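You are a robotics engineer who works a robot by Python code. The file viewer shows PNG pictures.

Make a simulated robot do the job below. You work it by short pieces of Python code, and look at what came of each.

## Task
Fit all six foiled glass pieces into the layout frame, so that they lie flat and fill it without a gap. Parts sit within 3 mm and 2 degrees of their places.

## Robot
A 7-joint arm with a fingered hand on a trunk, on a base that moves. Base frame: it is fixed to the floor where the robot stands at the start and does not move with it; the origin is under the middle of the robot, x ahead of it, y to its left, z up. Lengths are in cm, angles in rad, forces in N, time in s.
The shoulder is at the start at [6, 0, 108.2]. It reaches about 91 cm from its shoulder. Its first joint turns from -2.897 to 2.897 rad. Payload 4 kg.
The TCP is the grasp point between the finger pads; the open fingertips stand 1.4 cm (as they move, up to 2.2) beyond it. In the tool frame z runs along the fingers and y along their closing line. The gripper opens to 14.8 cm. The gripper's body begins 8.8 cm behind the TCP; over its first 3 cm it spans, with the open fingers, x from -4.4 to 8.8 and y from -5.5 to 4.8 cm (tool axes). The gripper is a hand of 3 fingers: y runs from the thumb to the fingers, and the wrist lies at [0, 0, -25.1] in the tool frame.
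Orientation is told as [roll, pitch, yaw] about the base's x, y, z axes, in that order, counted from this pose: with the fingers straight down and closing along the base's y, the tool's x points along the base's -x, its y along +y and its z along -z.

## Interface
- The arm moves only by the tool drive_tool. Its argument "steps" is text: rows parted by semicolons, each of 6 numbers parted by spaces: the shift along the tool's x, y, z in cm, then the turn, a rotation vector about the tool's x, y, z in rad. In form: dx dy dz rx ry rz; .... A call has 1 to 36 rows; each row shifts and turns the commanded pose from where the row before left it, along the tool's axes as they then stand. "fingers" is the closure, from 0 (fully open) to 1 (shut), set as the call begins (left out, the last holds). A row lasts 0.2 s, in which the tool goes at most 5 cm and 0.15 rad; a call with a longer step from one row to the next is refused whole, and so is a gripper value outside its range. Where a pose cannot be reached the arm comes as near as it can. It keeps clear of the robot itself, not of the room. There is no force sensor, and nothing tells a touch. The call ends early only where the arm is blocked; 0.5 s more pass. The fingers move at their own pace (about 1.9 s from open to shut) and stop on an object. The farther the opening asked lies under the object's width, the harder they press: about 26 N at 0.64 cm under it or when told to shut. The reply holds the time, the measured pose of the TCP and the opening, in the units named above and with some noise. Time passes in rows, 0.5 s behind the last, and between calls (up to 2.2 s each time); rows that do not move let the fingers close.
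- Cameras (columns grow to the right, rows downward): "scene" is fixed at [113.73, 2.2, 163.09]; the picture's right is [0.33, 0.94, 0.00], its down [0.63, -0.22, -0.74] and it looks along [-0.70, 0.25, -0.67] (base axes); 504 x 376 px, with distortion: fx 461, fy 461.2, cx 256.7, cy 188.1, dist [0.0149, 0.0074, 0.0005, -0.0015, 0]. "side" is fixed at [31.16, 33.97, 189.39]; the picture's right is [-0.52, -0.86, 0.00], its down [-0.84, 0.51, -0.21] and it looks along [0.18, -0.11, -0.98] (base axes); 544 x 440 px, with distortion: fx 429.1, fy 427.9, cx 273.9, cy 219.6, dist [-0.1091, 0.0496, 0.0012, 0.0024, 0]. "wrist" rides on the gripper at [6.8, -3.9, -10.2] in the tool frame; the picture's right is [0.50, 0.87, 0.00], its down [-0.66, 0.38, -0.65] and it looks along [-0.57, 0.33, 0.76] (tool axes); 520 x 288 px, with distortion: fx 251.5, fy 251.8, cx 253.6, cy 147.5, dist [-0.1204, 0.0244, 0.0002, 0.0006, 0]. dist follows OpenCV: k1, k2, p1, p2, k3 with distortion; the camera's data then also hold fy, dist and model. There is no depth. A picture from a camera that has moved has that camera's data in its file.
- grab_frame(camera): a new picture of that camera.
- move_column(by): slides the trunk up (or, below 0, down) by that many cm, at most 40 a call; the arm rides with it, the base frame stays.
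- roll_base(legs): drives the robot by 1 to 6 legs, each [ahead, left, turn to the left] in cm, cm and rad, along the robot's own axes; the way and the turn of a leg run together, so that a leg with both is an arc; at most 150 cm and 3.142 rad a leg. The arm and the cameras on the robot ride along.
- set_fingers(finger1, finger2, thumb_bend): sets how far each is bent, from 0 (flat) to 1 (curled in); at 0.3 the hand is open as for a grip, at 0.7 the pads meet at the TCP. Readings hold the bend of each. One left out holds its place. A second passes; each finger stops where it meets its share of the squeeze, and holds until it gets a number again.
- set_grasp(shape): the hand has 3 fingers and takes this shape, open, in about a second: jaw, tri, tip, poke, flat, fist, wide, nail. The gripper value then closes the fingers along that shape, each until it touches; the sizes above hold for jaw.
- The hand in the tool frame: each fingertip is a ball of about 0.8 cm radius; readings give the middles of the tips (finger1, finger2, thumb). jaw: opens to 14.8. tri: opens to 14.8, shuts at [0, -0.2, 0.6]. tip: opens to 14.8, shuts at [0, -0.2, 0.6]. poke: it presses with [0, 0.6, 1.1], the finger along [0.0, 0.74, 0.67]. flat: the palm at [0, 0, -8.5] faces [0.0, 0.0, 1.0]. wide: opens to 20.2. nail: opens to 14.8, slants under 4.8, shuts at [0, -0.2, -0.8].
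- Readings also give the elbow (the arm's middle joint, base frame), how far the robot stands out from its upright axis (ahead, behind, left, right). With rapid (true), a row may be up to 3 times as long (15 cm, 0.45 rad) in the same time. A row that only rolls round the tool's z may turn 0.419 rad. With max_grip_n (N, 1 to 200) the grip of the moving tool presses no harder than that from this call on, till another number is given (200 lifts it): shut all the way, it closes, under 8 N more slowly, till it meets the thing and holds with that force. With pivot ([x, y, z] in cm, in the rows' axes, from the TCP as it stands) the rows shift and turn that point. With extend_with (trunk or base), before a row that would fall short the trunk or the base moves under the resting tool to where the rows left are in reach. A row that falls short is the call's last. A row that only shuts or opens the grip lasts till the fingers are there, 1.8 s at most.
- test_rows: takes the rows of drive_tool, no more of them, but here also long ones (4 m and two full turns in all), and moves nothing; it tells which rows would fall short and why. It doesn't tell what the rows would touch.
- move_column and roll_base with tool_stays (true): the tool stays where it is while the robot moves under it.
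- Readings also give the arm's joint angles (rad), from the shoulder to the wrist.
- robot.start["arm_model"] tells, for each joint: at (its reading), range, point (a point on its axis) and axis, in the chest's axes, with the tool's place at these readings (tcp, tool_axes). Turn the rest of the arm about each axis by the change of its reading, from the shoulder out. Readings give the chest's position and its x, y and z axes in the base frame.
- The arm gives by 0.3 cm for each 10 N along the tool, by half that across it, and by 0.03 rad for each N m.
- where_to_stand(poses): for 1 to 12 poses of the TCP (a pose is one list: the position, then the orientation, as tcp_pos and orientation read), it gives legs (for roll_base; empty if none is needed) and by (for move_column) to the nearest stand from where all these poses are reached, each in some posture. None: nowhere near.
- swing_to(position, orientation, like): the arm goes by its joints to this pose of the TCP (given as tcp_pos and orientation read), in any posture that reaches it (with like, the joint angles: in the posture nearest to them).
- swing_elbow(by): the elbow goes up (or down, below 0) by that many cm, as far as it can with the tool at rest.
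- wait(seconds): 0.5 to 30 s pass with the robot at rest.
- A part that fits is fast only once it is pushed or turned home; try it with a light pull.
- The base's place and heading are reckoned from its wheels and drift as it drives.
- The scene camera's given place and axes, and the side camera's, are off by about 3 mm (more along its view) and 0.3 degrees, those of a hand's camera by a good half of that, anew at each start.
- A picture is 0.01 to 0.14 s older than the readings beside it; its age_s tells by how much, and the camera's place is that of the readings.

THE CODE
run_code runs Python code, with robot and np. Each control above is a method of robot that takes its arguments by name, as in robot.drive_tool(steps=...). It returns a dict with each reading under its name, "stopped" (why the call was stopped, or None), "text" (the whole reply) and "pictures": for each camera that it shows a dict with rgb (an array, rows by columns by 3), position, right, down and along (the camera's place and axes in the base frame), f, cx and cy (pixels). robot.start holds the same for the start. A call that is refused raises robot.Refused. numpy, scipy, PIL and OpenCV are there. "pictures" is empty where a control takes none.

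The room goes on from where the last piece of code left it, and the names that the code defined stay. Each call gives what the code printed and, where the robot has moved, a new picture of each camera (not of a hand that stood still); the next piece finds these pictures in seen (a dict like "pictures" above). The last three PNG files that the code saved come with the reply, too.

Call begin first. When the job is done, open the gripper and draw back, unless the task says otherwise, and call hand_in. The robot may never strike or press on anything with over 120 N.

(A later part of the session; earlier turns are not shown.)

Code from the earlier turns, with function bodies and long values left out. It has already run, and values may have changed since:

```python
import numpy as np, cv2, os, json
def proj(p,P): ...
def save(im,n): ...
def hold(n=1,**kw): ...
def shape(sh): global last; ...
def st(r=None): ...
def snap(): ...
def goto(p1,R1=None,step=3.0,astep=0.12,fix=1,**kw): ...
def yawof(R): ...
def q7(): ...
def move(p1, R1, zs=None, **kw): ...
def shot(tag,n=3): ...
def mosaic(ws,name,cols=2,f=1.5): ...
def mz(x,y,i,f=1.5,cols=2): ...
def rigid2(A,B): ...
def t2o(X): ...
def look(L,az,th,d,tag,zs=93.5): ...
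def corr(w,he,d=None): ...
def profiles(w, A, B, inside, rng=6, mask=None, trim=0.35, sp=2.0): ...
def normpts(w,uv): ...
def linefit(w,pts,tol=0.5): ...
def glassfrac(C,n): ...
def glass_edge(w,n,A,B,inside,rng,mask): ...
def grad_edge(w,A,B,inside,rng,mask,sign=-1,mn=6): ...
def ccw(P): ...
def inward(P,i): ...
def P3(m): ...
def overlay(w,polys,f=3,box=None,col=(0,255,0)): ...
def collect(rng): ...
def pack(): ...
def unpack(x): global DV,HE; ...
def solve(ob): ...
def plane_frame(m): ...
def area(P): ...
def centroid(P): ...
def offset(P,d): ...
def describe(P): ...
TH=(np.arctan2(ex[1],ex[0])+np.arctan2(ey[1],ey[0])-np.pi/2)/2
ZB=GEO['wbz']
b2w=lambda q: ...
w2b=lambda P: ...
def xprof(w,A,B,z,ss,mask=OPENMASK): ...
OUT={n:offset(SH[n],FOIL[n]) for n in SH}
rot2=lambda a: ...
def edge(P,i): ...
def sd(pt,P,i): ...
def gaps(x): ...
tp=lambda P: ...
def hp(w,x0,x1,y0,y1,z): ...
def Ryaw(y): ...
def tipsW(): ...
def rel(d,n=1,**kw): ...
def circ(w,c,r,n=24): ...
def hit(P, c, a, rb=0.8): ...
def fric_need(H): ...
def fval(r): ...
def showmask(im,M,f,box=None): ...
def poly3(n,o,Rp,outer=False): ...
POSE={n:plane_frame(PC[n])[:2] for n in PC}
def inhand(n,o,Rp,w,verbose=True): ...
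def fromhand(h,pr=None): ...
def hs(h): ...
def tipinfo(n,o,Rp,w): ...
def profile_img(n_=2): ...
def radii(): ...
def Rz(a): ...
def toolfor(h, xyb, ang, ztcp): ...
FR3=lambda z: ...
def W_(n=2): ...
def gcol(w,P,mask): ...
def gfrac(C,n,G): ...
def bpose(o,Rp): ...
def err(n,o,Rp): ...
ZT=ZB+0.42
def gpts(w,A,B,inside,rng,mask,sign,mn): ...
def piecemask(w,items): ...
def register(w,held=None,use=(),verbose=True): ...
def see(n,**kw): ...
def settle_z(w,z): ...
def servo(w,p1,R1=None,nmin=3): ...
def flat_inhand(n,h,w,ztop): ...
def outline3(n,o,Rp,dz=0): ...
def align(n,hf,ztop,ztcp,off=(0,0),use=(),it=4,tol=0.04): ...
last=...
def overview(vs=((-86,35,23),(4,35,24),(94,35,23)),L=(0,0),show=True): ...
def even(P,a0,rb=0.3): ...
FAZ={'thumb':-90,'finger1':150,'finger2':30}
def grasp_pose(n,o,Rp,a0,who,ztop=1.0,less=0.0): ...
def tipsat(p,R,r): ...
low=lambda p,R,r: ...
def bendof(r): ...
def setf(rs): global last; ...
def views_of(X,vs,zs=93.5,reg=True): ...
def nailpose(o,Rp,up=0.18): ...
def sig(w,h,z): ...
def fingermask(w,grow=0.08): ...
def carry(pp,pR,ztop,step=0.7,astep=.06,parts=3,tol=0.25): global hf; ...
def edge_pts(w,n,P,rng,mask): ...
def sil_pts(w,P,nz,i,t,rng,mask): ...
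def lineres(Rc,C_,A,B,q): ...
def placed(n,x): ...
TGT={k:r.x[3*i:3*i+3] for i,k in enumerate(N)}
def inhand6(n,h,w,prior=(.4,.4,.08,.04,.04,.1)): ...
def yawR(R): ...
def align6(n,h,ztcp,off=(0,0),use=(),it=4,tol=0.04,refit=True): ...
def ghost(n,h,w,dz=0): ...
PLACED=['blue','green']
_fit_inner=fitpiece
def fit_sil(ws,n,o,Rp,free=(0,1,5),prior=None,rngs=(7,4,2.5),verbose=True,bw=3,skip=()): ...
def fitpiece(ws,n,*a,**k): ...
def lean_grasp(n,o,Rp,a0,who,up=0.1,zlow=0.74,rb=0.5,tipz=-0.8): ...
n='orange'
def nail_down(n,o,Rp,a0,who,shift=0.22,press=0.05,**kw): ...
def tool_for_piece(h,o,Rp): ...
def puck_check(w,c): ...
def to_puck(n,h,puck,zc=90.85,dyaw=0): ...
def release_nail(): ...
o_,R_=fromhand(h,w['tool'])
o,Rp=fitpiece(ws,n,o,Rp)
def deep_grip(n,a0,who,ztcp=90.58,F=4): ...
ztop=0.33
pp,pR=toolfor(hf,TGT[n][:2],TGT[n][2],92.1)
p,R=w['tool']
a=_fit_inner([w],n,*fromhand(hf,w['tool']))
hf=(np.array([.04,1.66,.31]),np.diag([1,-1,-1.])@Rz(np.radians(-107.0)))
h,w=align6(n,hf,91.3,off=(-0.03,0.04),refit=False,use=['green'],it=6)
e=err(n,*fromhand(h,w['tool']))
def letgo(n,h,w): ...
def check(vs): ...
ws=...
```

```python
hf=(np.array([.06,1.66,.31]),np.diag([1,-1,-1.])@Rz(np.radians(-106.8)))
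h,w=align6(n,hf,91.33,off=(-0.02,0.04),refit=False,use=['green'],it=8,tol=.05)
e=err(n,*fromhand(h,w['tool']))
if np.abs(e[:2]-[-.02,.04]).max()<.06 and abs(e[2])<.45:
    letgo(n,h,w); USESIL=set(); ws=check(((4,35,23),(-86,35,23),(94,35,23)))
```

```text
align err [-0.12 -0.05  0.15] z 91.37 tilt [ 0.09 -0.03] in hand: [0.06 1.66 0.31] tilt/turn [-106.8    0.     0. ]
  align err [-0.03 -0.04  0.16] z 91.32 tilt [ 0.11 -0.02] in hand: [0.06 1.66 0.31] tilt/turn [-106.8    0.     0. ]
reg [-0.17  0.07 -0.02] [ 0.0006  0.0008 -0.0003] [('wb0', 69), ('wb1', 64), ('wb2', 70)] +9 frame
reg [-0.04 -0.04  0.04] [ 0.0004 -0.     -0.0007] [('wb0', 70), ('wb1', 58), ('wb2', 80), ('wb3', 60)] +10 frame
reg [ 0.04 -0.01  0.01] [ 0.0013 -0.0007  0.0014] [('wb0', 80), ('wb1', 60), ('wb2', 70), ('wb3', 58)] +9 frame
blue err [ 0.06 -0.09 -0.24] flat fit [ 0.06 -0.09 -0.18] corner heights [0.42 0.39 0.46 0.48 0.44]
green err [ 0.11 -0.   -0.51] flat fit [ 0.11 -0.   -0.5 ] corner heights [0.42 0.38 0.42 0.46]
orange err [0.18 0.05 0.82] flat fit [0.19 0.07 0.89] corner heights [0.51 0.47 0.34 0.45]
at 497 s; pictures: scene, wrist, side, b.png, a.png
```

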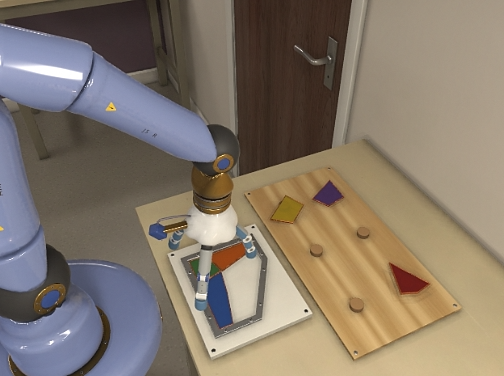

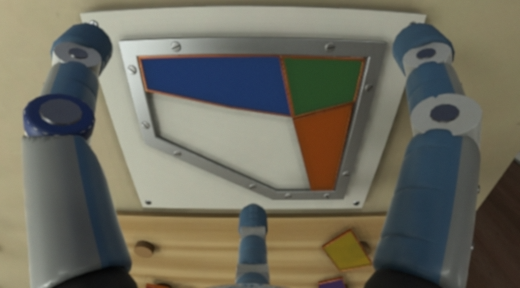

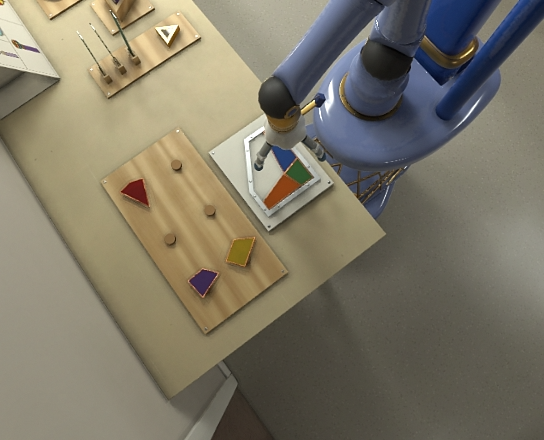

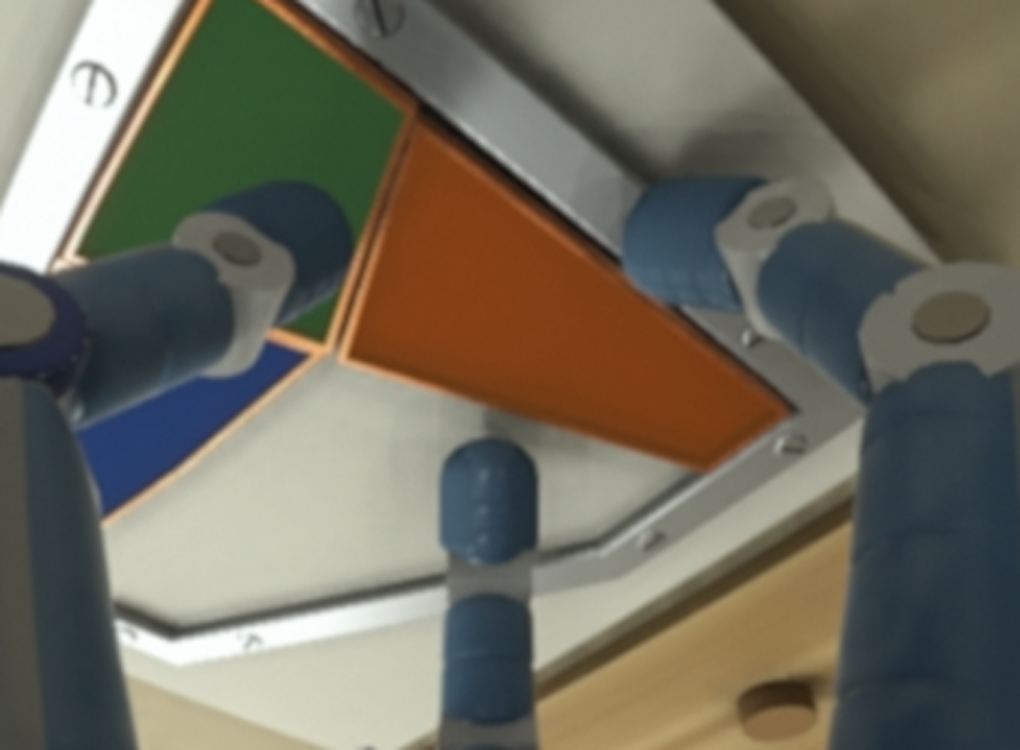

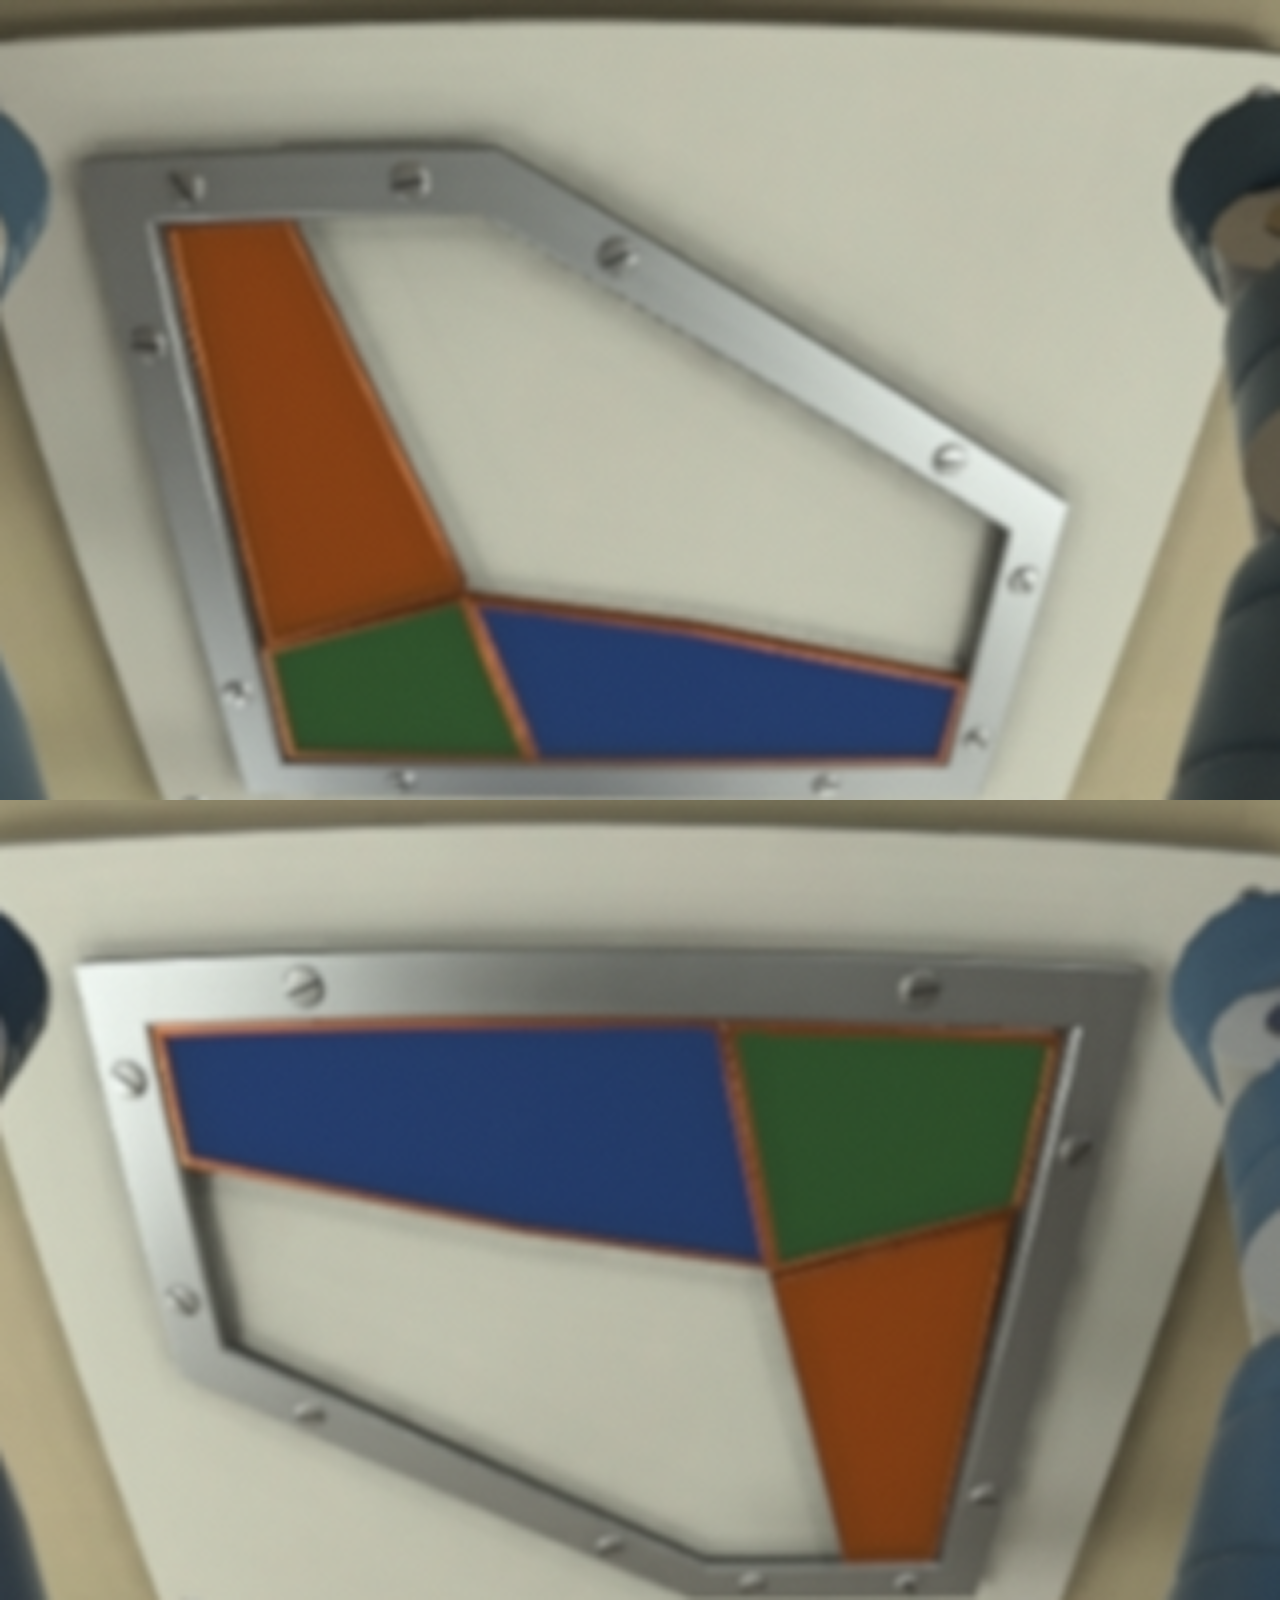

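```python
def nudge(n,ei,s_along,dist,r=1.5,ztcp=90.74,stand=1.0,maxsteps=9,yaw_off=0):
    # push edge ei of a seated piece inward by dist, with the back of finger2
    o,Rp=POSE[n]; P=outline3(n,o,Rp); A,B=edge(P,ei); t=(B-A)/np.linalg.norm(B-A); iw=inward(P,ei); iw[2]=0
    cpt=A+t*((o-A)@t+s_along); az=np.arctan2(iw[1],iw[0])+yaw_off; R=Ryaw(az-np.radians(30)); f2=np.array([np.cos(az),np.sin(az),0])
    p=cpt-iw*stand-f2*r; p[2]=ztcp
    print('tips (board):',w2b(tipsat(p,R,r)).round(1).tolist())
    hold(1,fingers=fval(r),max_grip_n=10)
    if not move(p+[0,0,5],R): return
    goto(p+[0,0,1.0],R,step=1.2); w=register(W_(),verbose=False); servo(w,p,R,4)
    others=[k for k in PLACED if k!=n]
    w=register(W_(),verbose=False); s0=fitpiece([w],n,*POSE[n],verbose=False); cur=s0; moved=0
    for k in range(maxsteps):
        gap=(cpt-(w['tool'][0]+f2*r))@iw
        print('  finger to edge %.2f z %.2f'%(gap,w['tool'][0][2]),'moved %.2f'%moved,err(n,*cur).round(2))
        if moved>dist-.035 or gap<0.45-dist-.15: break
        rel(iw*(0.14 if moved<.03 else min(.12,max(.04,(dist-moved)*.7))),2)
        w=register(W_(),verbose=False); cur=fitpiece([w],n,*cur,verbose=False); moved=(cur[0]-s0[0])@iw
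    save(overlay(w,[poly3(n,*cur)],3),'b.png')
    rel(-iw*.4,2); rel([0,0,3],3); POSE[n]=(POSE[n][0]+cur[0]-s0[0],cur[1]@s0[1].T@POSE[n][1])
nudge('orange',3,-0.6,0.22)
hold(1,fingers=0); rel([0,0,3],2); ws=check(((170,30,23),(94,35,23),(-86,35,23)))
```

```text
tips (board): [[-0.8, 1.5], [-3.4, 2.1], [-1.6, 4.0]]
  finger to edge 0.96 z 90.72 moved 0.00 [0.2  0.04 0.8 ]
  finger to edge 0.81 z 90.76 moved 0.01 [0.19 0.02 1.07]
  finger to edge 0.67 z 90.84 moved 0.00 [0.2  0.02 1.19]
  finger to edge 0.47 z 90.80 moved 0.00 [0.2  0.02 1.17]
  finger to edge 0.32 z 90.76 moved 0.03 [0.17 0.03 0.78]
  finger to edge 0.32 z 90.76 moved 0.04 [0.16 0.03 0.78]
  finger to edge 0.22 z 90.85 moved 0.05 [0.15 0.03 0.67]
  finger to edge 0.08 z 90.84 moved 0.18 [ 0.02 -0.    0.91]
reg [-0.08 -0.   -0.02] [-0.0004  0.0001 -0.0003] [('wb0', 67), ('wb1', 7), ('wb2', 67), ('wb3', 63)] +10 frame
reg [-0.05  0.07 -0.  ] [-0.0001  0.0004  0.0005] [('wb0', 80), ('wb1', 59), ('wb2', 69), ('wb3', 60)] +9 frame
reg [-0.03  0.01  0.  ] [-0.0006 -0.0003  0.0003] [('wb0', 70), ('wb1', 58), ('wb2', 49), ('wb3', 61)] +10 frame
blue err [ 0.07 -0.09 -0.15] flat fit [ 0.08 -0.09 -0.11] corner heights [0.44 0.39 0.41 0.45 0.45]
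green err [ 0.11  0.   -0.74] flat fit [ 0.11  0.01 -0.64] corner heights [0.42 0.37 0.4  0.47]
orange err [ 0.1  -0.04  1.2 ] flat fit [ 0.02 -0.01  0.83] corner heights [0.6  0.45 0.55 0.83]
at 527 s; pictures: scene, wrist, side, b.png, a.png
```

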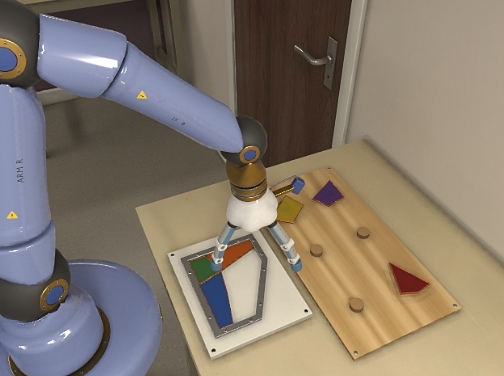

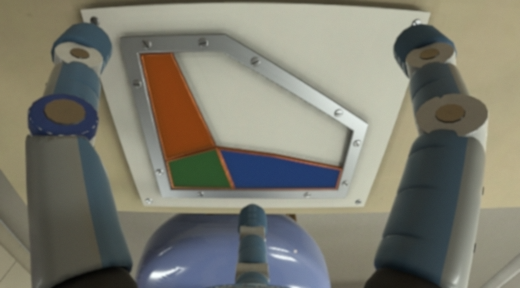

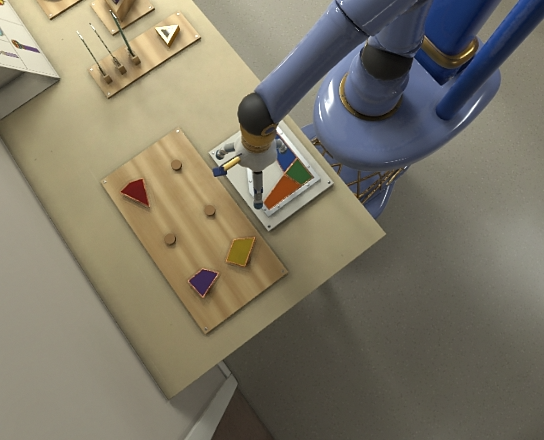

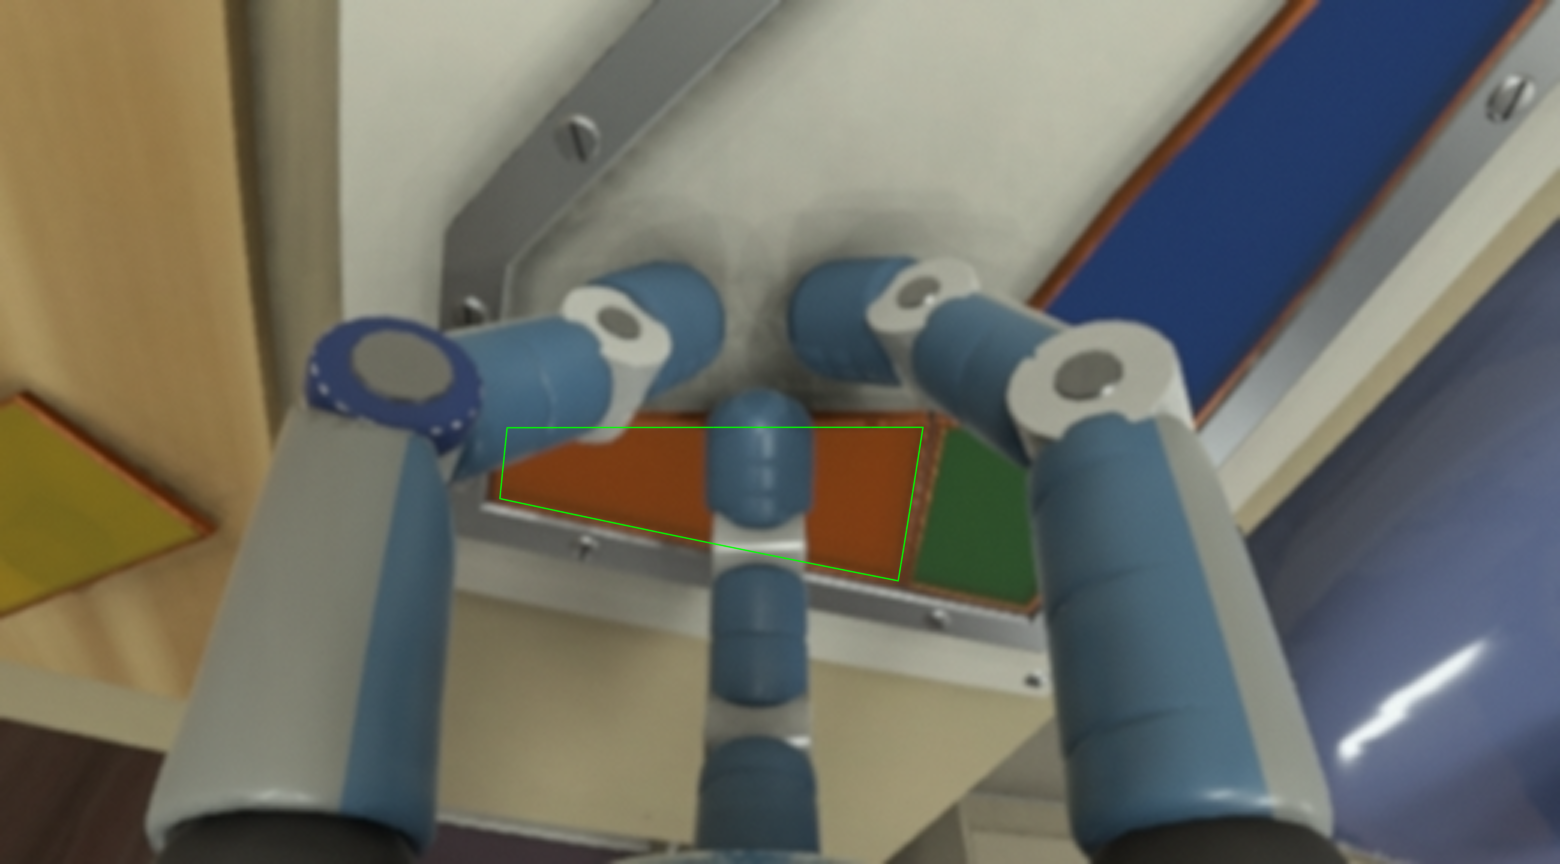

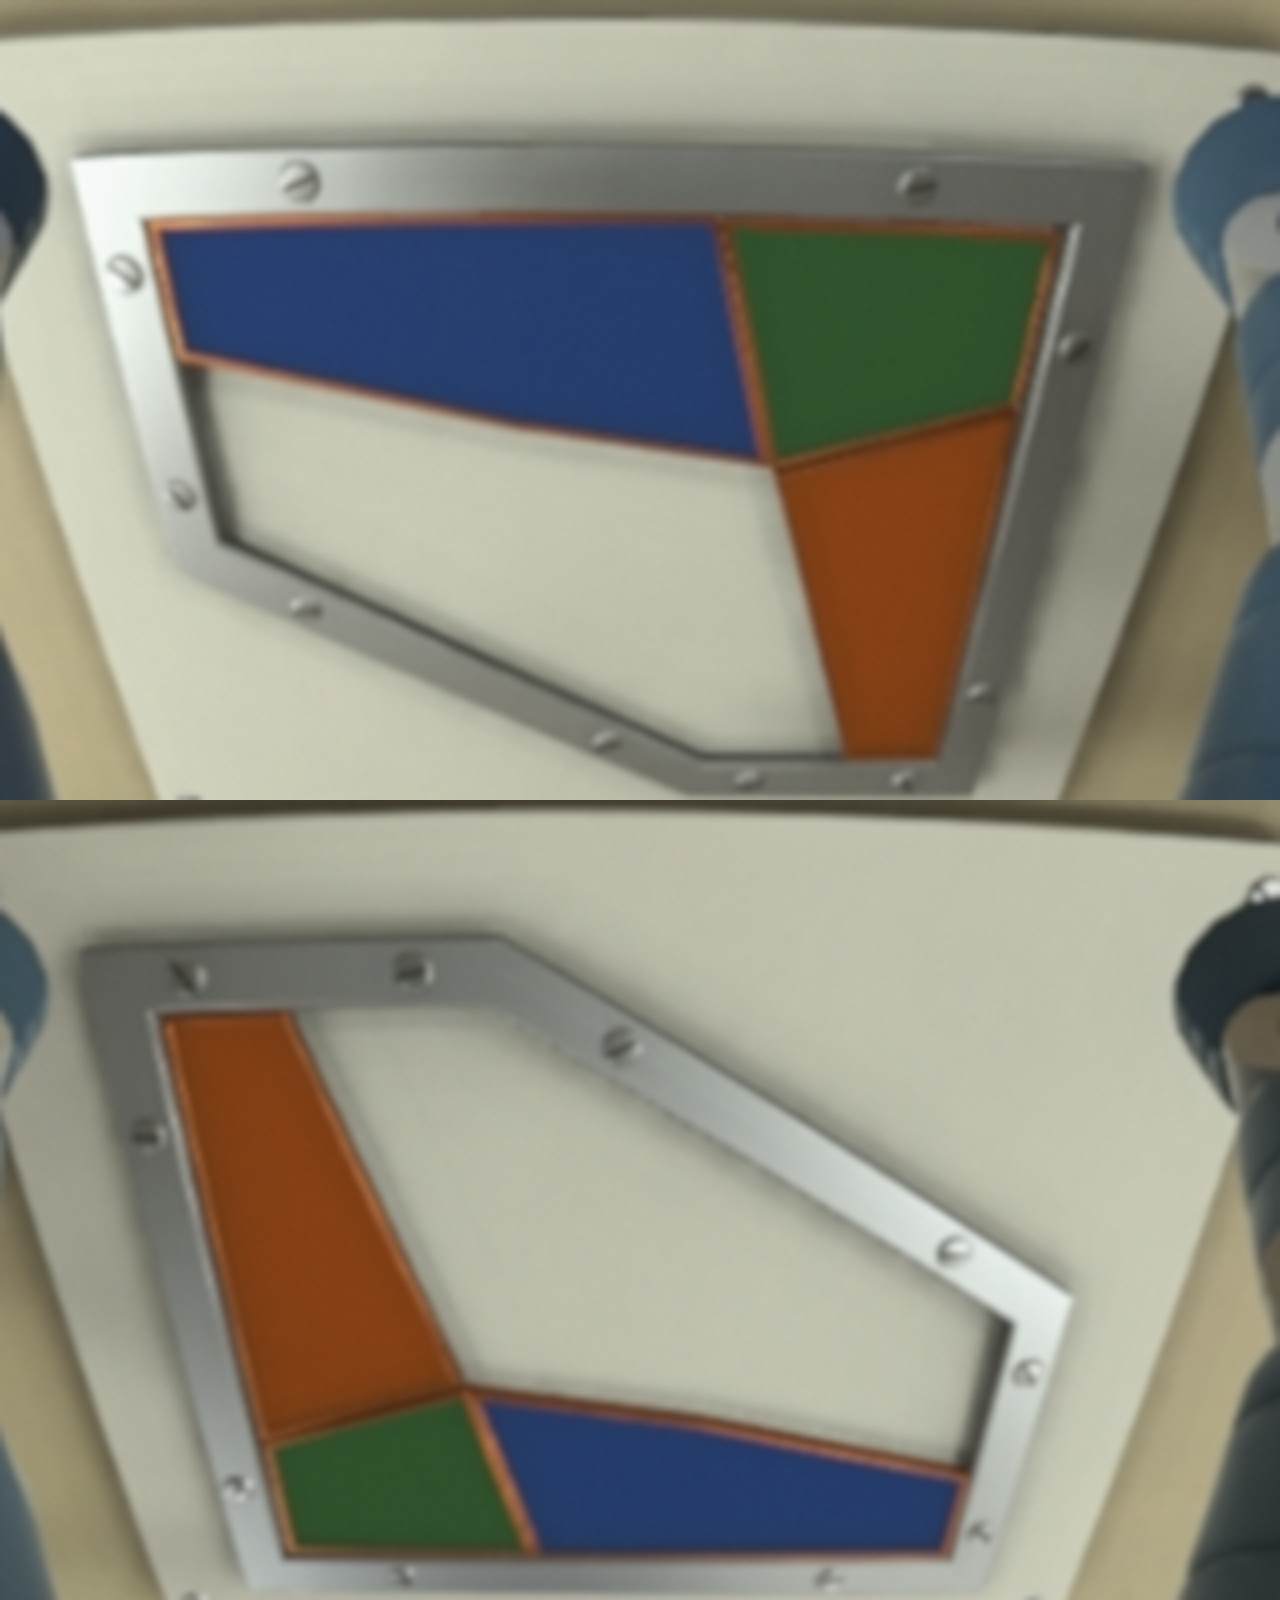

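```python
n='orange'
a=fit_sil(ws,n,*POSE[n],skip=(2,),rngs=(3,2.5)); print(err(n,*a).round(2))
b=fit_sil(ws,n,*POSE[n],skip=(2,),rngs=(3,2.5),free=range(6)); print(err(n,*b).round(2),(outline3(n,*b)[:,2]-ZB).round(2))
def bortho(w,z,res=45,x0=-10.5,x1=10.5,y0=-8.5,y1=8.5):
    xs=x0+(np.arange(int((x1-x0)*res))+.5)/res; ys=y1-(np.arange(int((y1-y0)*res))+.5)/res; X,Y=np.meshgrid(xs,ys)
    u=proj(w,np.c_[b2w(np.c_[X.ravel(),Y.ravel()]),np.full(X.size,z)]).astype(np.float32)
    return cv2.remap(w['rgb'],u[:,0].reshape(X.shape),u[:,1].reshape(X.shape),cv2.INTER_CUBIC)
def bdraw(im,P,col,res=45,x0=-10.5,y1=8.5):
    u=np.c_[(P[:,0]-x0)*res-.5,(y1-P[:,1])*res-.5]; cv2.polylines(im,[np.round(u*16).astype(np.int32)],True,col,1,cv2.LINE_AA,4)
ims=[]
for x in ws:
    im=bortho(x,ZT,75,-10,-2.5,-8,8).copy()
    for k in ('orange','green'): bdraw(im,placed(k,TGT[k]),(0,255,255),75,-10,8)
    ims.append(im)
save(np.hstack(ims),'a.png')
```

```text
orange sil fit [-0.078  0.059 -0.002 -0.056] chi2 34.5 [(0, 11), (1, 40), (3, 54), (0, 14), (1, 60), (3, 48), (0, 20), (1, 72), (3, 67)]
[-0.05  0.05  0.72]
orange sil fit [-0.034 -0.003  0.062  0.006  0.008 -0.004 -0.086] chi2 15.6 [(0, 12), (1, 40), (3, 54), (0, 15), (1, 60), (3, 49), (0, 20), (1, 72), (3, 67)]
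[-0.01 -0.01  0.59] [0.51 0.53 0.47 0.44]
at 527 s; pictures: a.png
```

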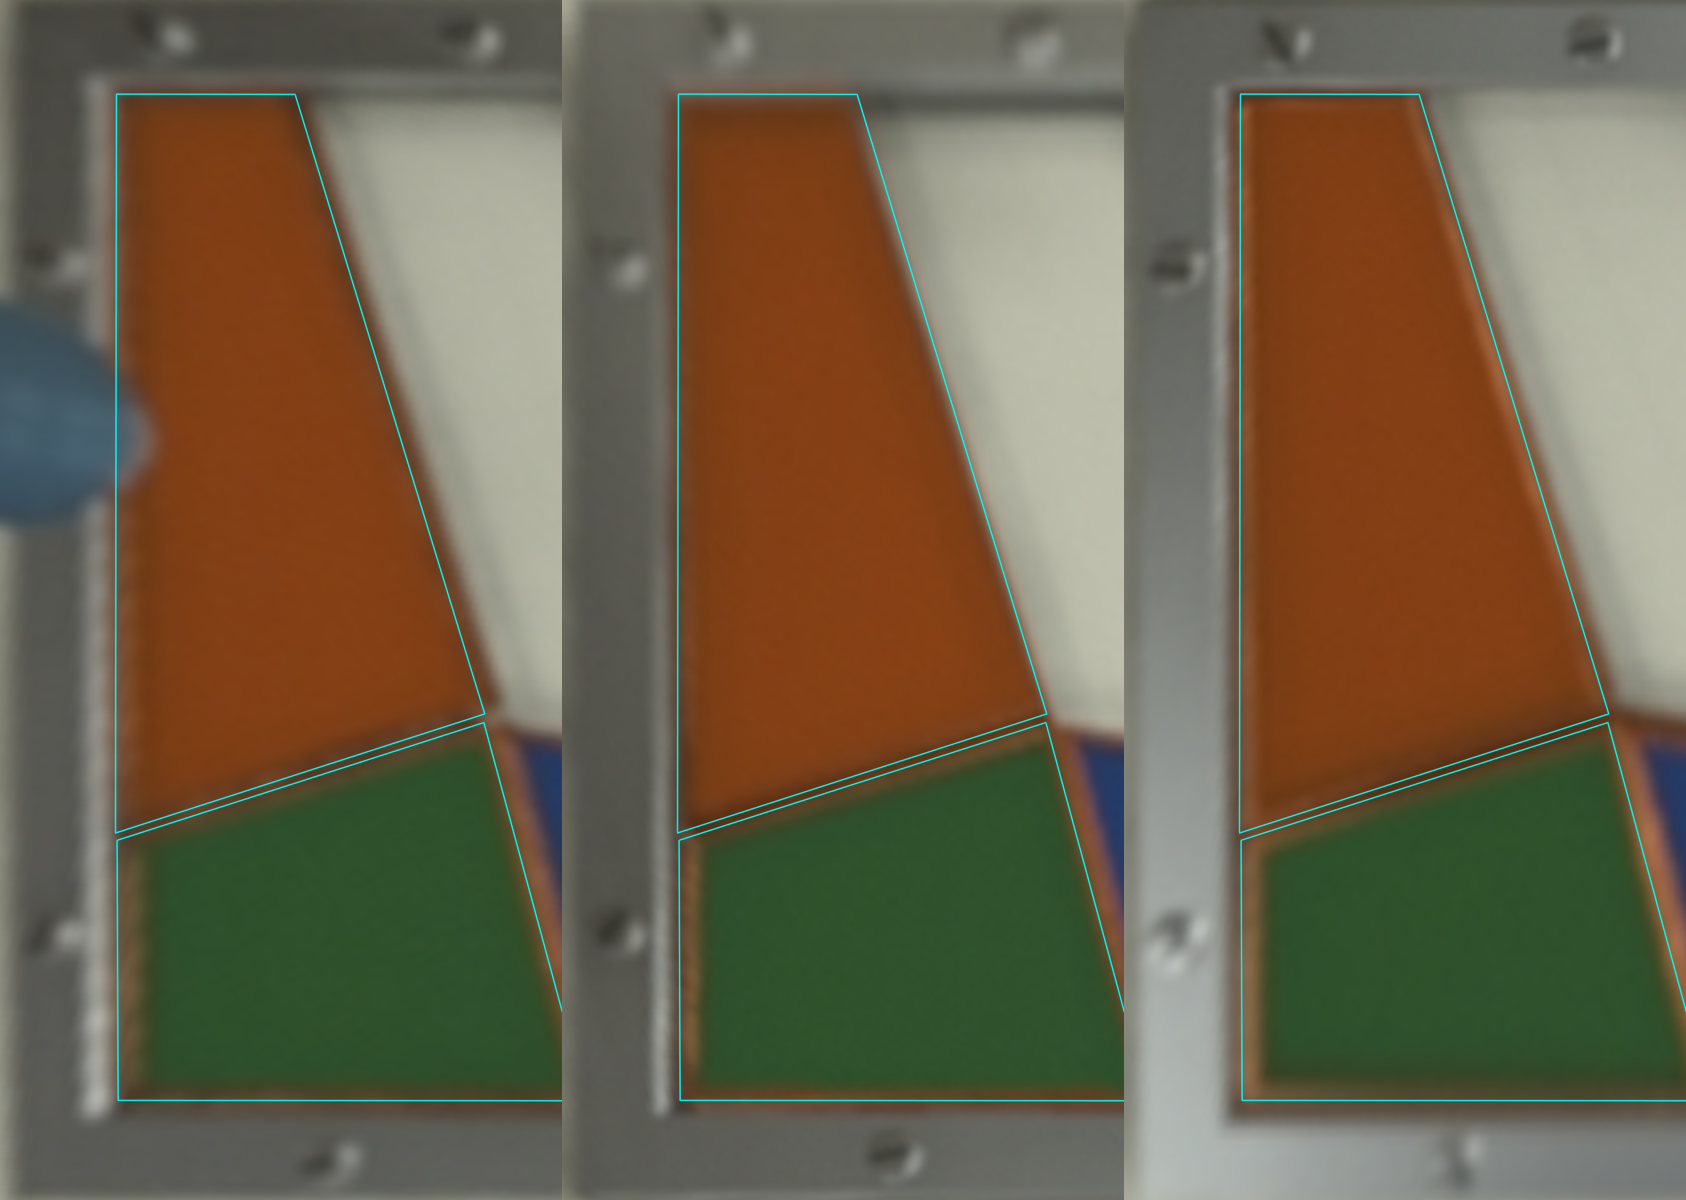

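```python
POSE['orange']=(np.r_[b2w(TGT['orange'][:2]+[-.01,.02]),ZT],Rz(TGT['orange'][2]+TH+np.radians(.7)))
nudge('orange',3,-2.0,0.09,stand=0.75,maxsteps=8)
print(err('orange',*POSE['orange']).round(2))
for k in ('purple','yellow'):
    print(k,outline3(k,*POSE[k]).round(2).tolist())
    for a0 in ((-10,-5,0,5,10,15) if k=='purple' else (5,10,15,20,60,65,70,75)): lean_grasp(k,*POSE[k],a0,'finger2')
```

```text
tips (board): [[-0.8, 0.0], [-3.4, 0.6], [-1.6, 2.5]]
  finger to edge 0.97 z 90.77 moved 0.00 [0.02 0.29 0.65]
  finger to edge 0.78 z 90.73 moved 0.10 [-0.48  1.53 14.38]
[-0.51  1.26 14.43]
purple [[48.33, 40.48, 89.73], [51.36, 43.18, 89.2], [50.69, 47.56, 89.93], [45.37, 46.49, 91.31]]
  a -10 ups [0.37 0.1  0.1 ] z [0.74 1.97 1.61] puck [4.9 2.7 2.6] hand tilt 13.8 r0 3.05 [(1, 0.9, -19), (2, 2.7, 9), (3, 2.4, 22)] [0.1 0.1]
  a -5 ups [0.33 0.1  0.1 ] z [0.74 2.06 1.56] puck [4.8 2.6 2.8] hand tilt 14.5 r0 3.08 [(1, 1.2, -14), (2, 2.3, 14), (3, 2.2, 27)] [-0.   0.2]
  a 0 ups [0.28 0.1  0.1 ] z [0.74 2.16 1.52] puck [4.7 2.4 2.9] hand tilt 15.2 r0 3.13 [(1, 1.5, -9), (2, 1.9, 19), (3, 2.0, 32)] [-0.2  0.2]
  a 5 ups [0.23 0.1  0.1 ] z [0.74 2.25 1.47] puck [4.6 2.4 3.1] hand tilt 15.8 r0 3.21 [(1, 1.8, -4), (2, 1.5, 24), (3, 1.8, 37)] [-0.3  0.2]
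  a 10 ups [0.17 0.1  0.1 ] z [0.74 2.36 1.42] puck [4.6 2.4 3.3] hand tilt 16.4 r0 3.31 [(1, 2.1, 0), (2, 1.1, 29), (3, 1.6, 42)] [-0.4  0.2]
  a 15 ups [0.12 0.1  0.1 ] z [0.74 2.47 1.37] puck [4.6 2.4 3.5] hand tilt 17.0 r0 3.45 [(1, 2.0, 5), (2, 0.7, 34), (3, 1.3, 47)] [-0.5  0.2]
yellow [[50.8, 28.88, 89.74], [53.2, 33.37, 89.24], [49.76, 37.62, 90.19], [46.2, 34.66, 91.01]]
  a 5 ups [0.3 0.1 0.1] z [0.74 1.86 1.62] puck [5.5 3.4 2.5] hand tilt 11.8 r0 3.32 [(1, 0.9, -34), (2, 2.0, -3), (3, 3.2, 25)] [-0.1  0.5]
  a 10 ups [0.25 0.1  0.1 ] z [0.74 1.94 1.58] puck [5.4 3.1 2.7] hand tilt 12.4 r0 3.31 [(1, 1.1, -29), (2, 2.3, 1), (3, 3.0, 30)] [-0.2  0.4]
  a 15 ups [0.21 0.1  0.1 ] z [0.74 2.01 1.54] puck [5.2 2.8 2.9] hand tilt 12.9 r0 3.33 [(1, 1.4, -24), (2, 1.9, 6), (3, 2.7, 35)] [-0.3  0.3]
  a 20 ups [0.16 0.1  0.1 ] z [0.74 2.09 1.5 ] puck [5.1 2.6 3.2] hand tilt 13.4 r0 3.37 [(1, 1.7, -19), (2, 1.4, 11), (3, 2.5, 40)] [-0.5  0.2]
  a 60 ups [0.1  0.1  0.11] z [0.85 2.01 0.74] puck [4.8 0.9 5.5] hand tilt 14.0 r0 3.35 [(1, 2.7, 20), (3, 2.0, -39), (0, 1.5, -31)] [ 0.4 -0.7]
  a 65 ups [0.1  0.1  0.15] z [0.93 2.   0.74] puck [4.8 0.9 5.4] hand tilt 13.7 r0 3.31 [(1, 2.5, 25), (3, 2.1, -34), (0, 1.9, -26)] [ 0.4 -0.5]
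  a 70 ups [0.1 0.1 0.2] z [1.   1.98 0.74] puck [4.8 0.9 5.4] hand tilt 13.2 r0 3.30 [(1, 2.1, 30), (3, 2.1, -29), (0, 2.4, -21)] [ 0.4 -0.3]
  a 75 ups [0.1  0.1  0.25] z [1.07 1.97 0.74] puck [4.8 0.9 5.4] hand tilt 12.8 r0 3.32 [(1, 1.6, 35), (3, 2.2, -24), (0, 2.3, -16)] [ 0.4 -0.1]
at 538 s; pictures: scene, wrist, side, b.png
```

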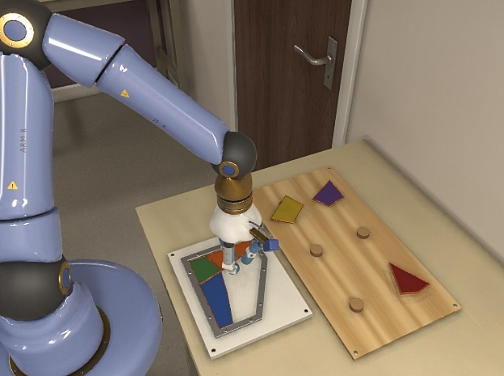

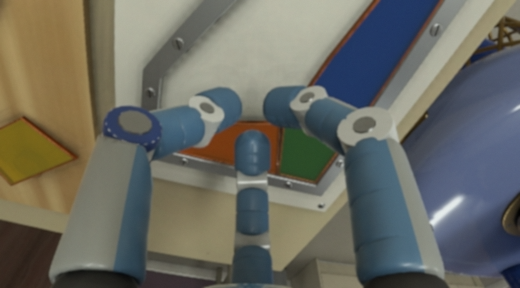

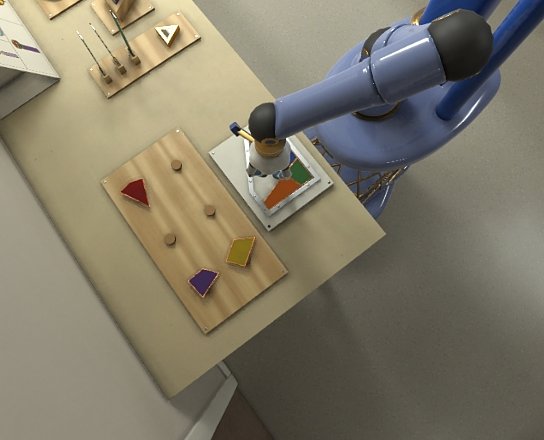

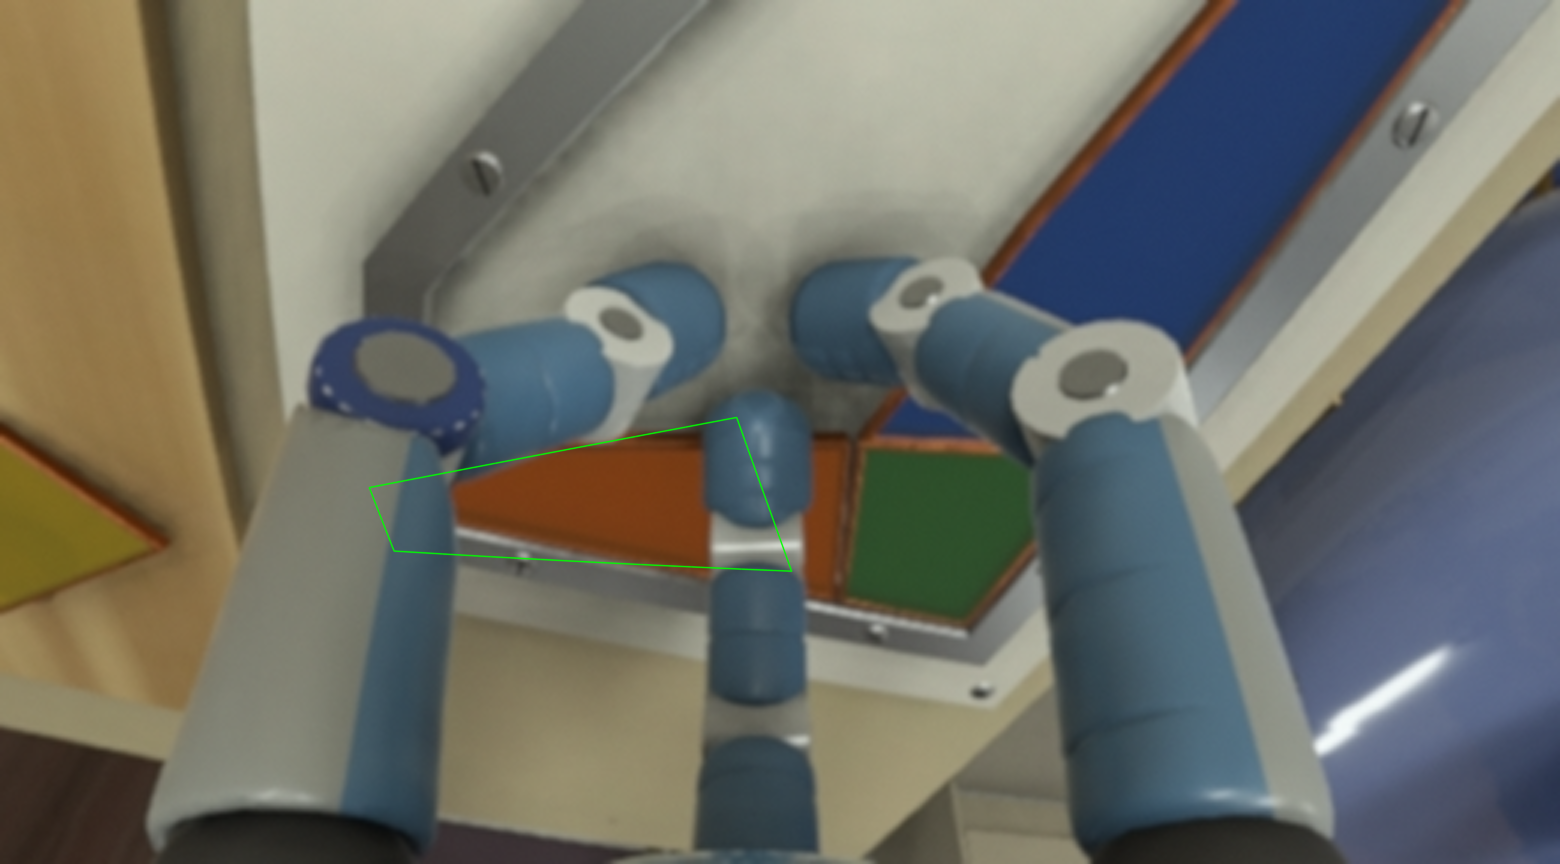

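```python
POSE['orange']=(np.r_[b2w(TGT['orange'][:2]+[-.01,.02]),ZT],Rz(TGT['orange'][2]+TH+np.radians(.7)))
def nudge2(n,ei,s_along,dist,r=1.5,ztcp=90.74,touch=0.29,yaw_off=0,hover=5):
    o,Rp=POSE[n]; P=outline3(n,o,Rp); A,B=edge(P,ei); t=(B-A)/np.linalg.norm(B-A); iw=inward(P,ei); iw[2]=0
    cpt=A+t*((o-A)@t+s_along); az=np.arctan2(iw[1],iw[0])+yaw_off; R=Ryaw(az-np.radians(30)); f2=np.array([np.cos(az),np.sin(az),0])
    p=cpt-iw*0.85-f2*r; p[2]=ztcp
    print('tips (board):',w2b(tipsat(p,R,r)).round(1).tolist())
    hold(1,fingers=fval(r),max_grip_n=10)
    if hover and not move(p+[0,0,hover],R): return
    goto(p+[0,0,1.0],R,step=1.2); w=register(W_(),verbose=False); servo(w,p,R,4)
    for k in range(12):
        w=register(W_(),verbose=False); gap=(cpt-(w['tool'][0]+f2*r))@iw; togo=gap-(touch-dist)
        print('  finger to edge %.2f z %.2f'%(gap,w['tool'][0][2]))
        if togo<.03: break
        rel(iw*np.clip(togo*.55,.03,.2)+[0,0,np.clip(ztcp-w['tool'][0][2],-.1,.1)*.3],2)
    rel(-iw*.4,2); rel([0,0,3],3)
nudge2('orange',3,-2.0,0.1,hover=0)
hold(1,fingers=0); rel([0,0,3],2)
PLACED=['blue','green']; ws=check(((170,30,23),(94,35,23),(-86,35,23))); PLACED=['blue','green','orange']
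def orange_now(ws):
    a=fit_sil(ws,'orange',*POSE['orange'],skip=(2,),rngs=(3,2.5),verbose=False); b=fit_sil(ws,'orange',*POSE['orange'],skip=(2,),rngs=(3,2.5),free=range(6),verbose=False)
    c=_fit_inner(ws,'orange',*POSE['orange'],rngs=(3,2.5),verbose=False)
    print('orange sil',err('orange',*a).round(2),'6dof',err('orange',*b).round(2),(outline3('orange',*b)[:,2]-ZB).round(2),'inner',err('orange',*c).round(2))
    e=(bpose(*a)+bpose(*c))/2; POSE['orange']=(np.r_[b2w(e[:2]),ZT],Rz(e[2]+TH))
orange_now(ws)
```

```text
tips (board): [[-0.7, 0.1], [-3.3, 0.6], [-1.5, 2.6]]
  finger to edge 0.77 z 90.80
  finger to edge 0.51 z 90.78
  finger to edge 0.46 z 90.77
  finger to edge 0.30 z 90.73
  finger to edge 0.31 z 90.73
  finger to edge 0.20 z 90.76
reg [ 0.01 -0.06  0.17] [-0.0006  0.0002  0.001 ] [('wb0', 67), ('wb1', 9), ('wb2', 67), ('wb3', 63)] +10 frame
reg [-0.06 -0.04  0.01] [ 0.0014  0.0013 -0.0001] [('wb0', 55), ('wb1', 61), ('wb2', 70), ('wb3', 58)] +9 frame
reg [-0.01 -0.08  0.01] [-0.0004  0.0002 -0.0002] [('wb0', 70), ('wb1', 59), ('wb2', 80), ('wb3', 60)] +10 frame
blue err [ 0.07 -0.1  -0.06] flat fit [ 0.07 -0.09 -0.08] corner heights [0.43 0.35 0.39 0.44 0.44]
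green err [ 0.11 -0.01 -0.75] flat fit [ 0.11 -0.01 -0.58] corner heights [0.42 0.36 0.38 0.47]
orange sil [-0.16  0.04  0.19] 6dof [-0.13 -0.06 -0.21] [0.54 0.55 0.38 0.38] inner [-0.13  0.05 -0.88]
at 566 s; pictures: scene, wrist, side, a.png
```

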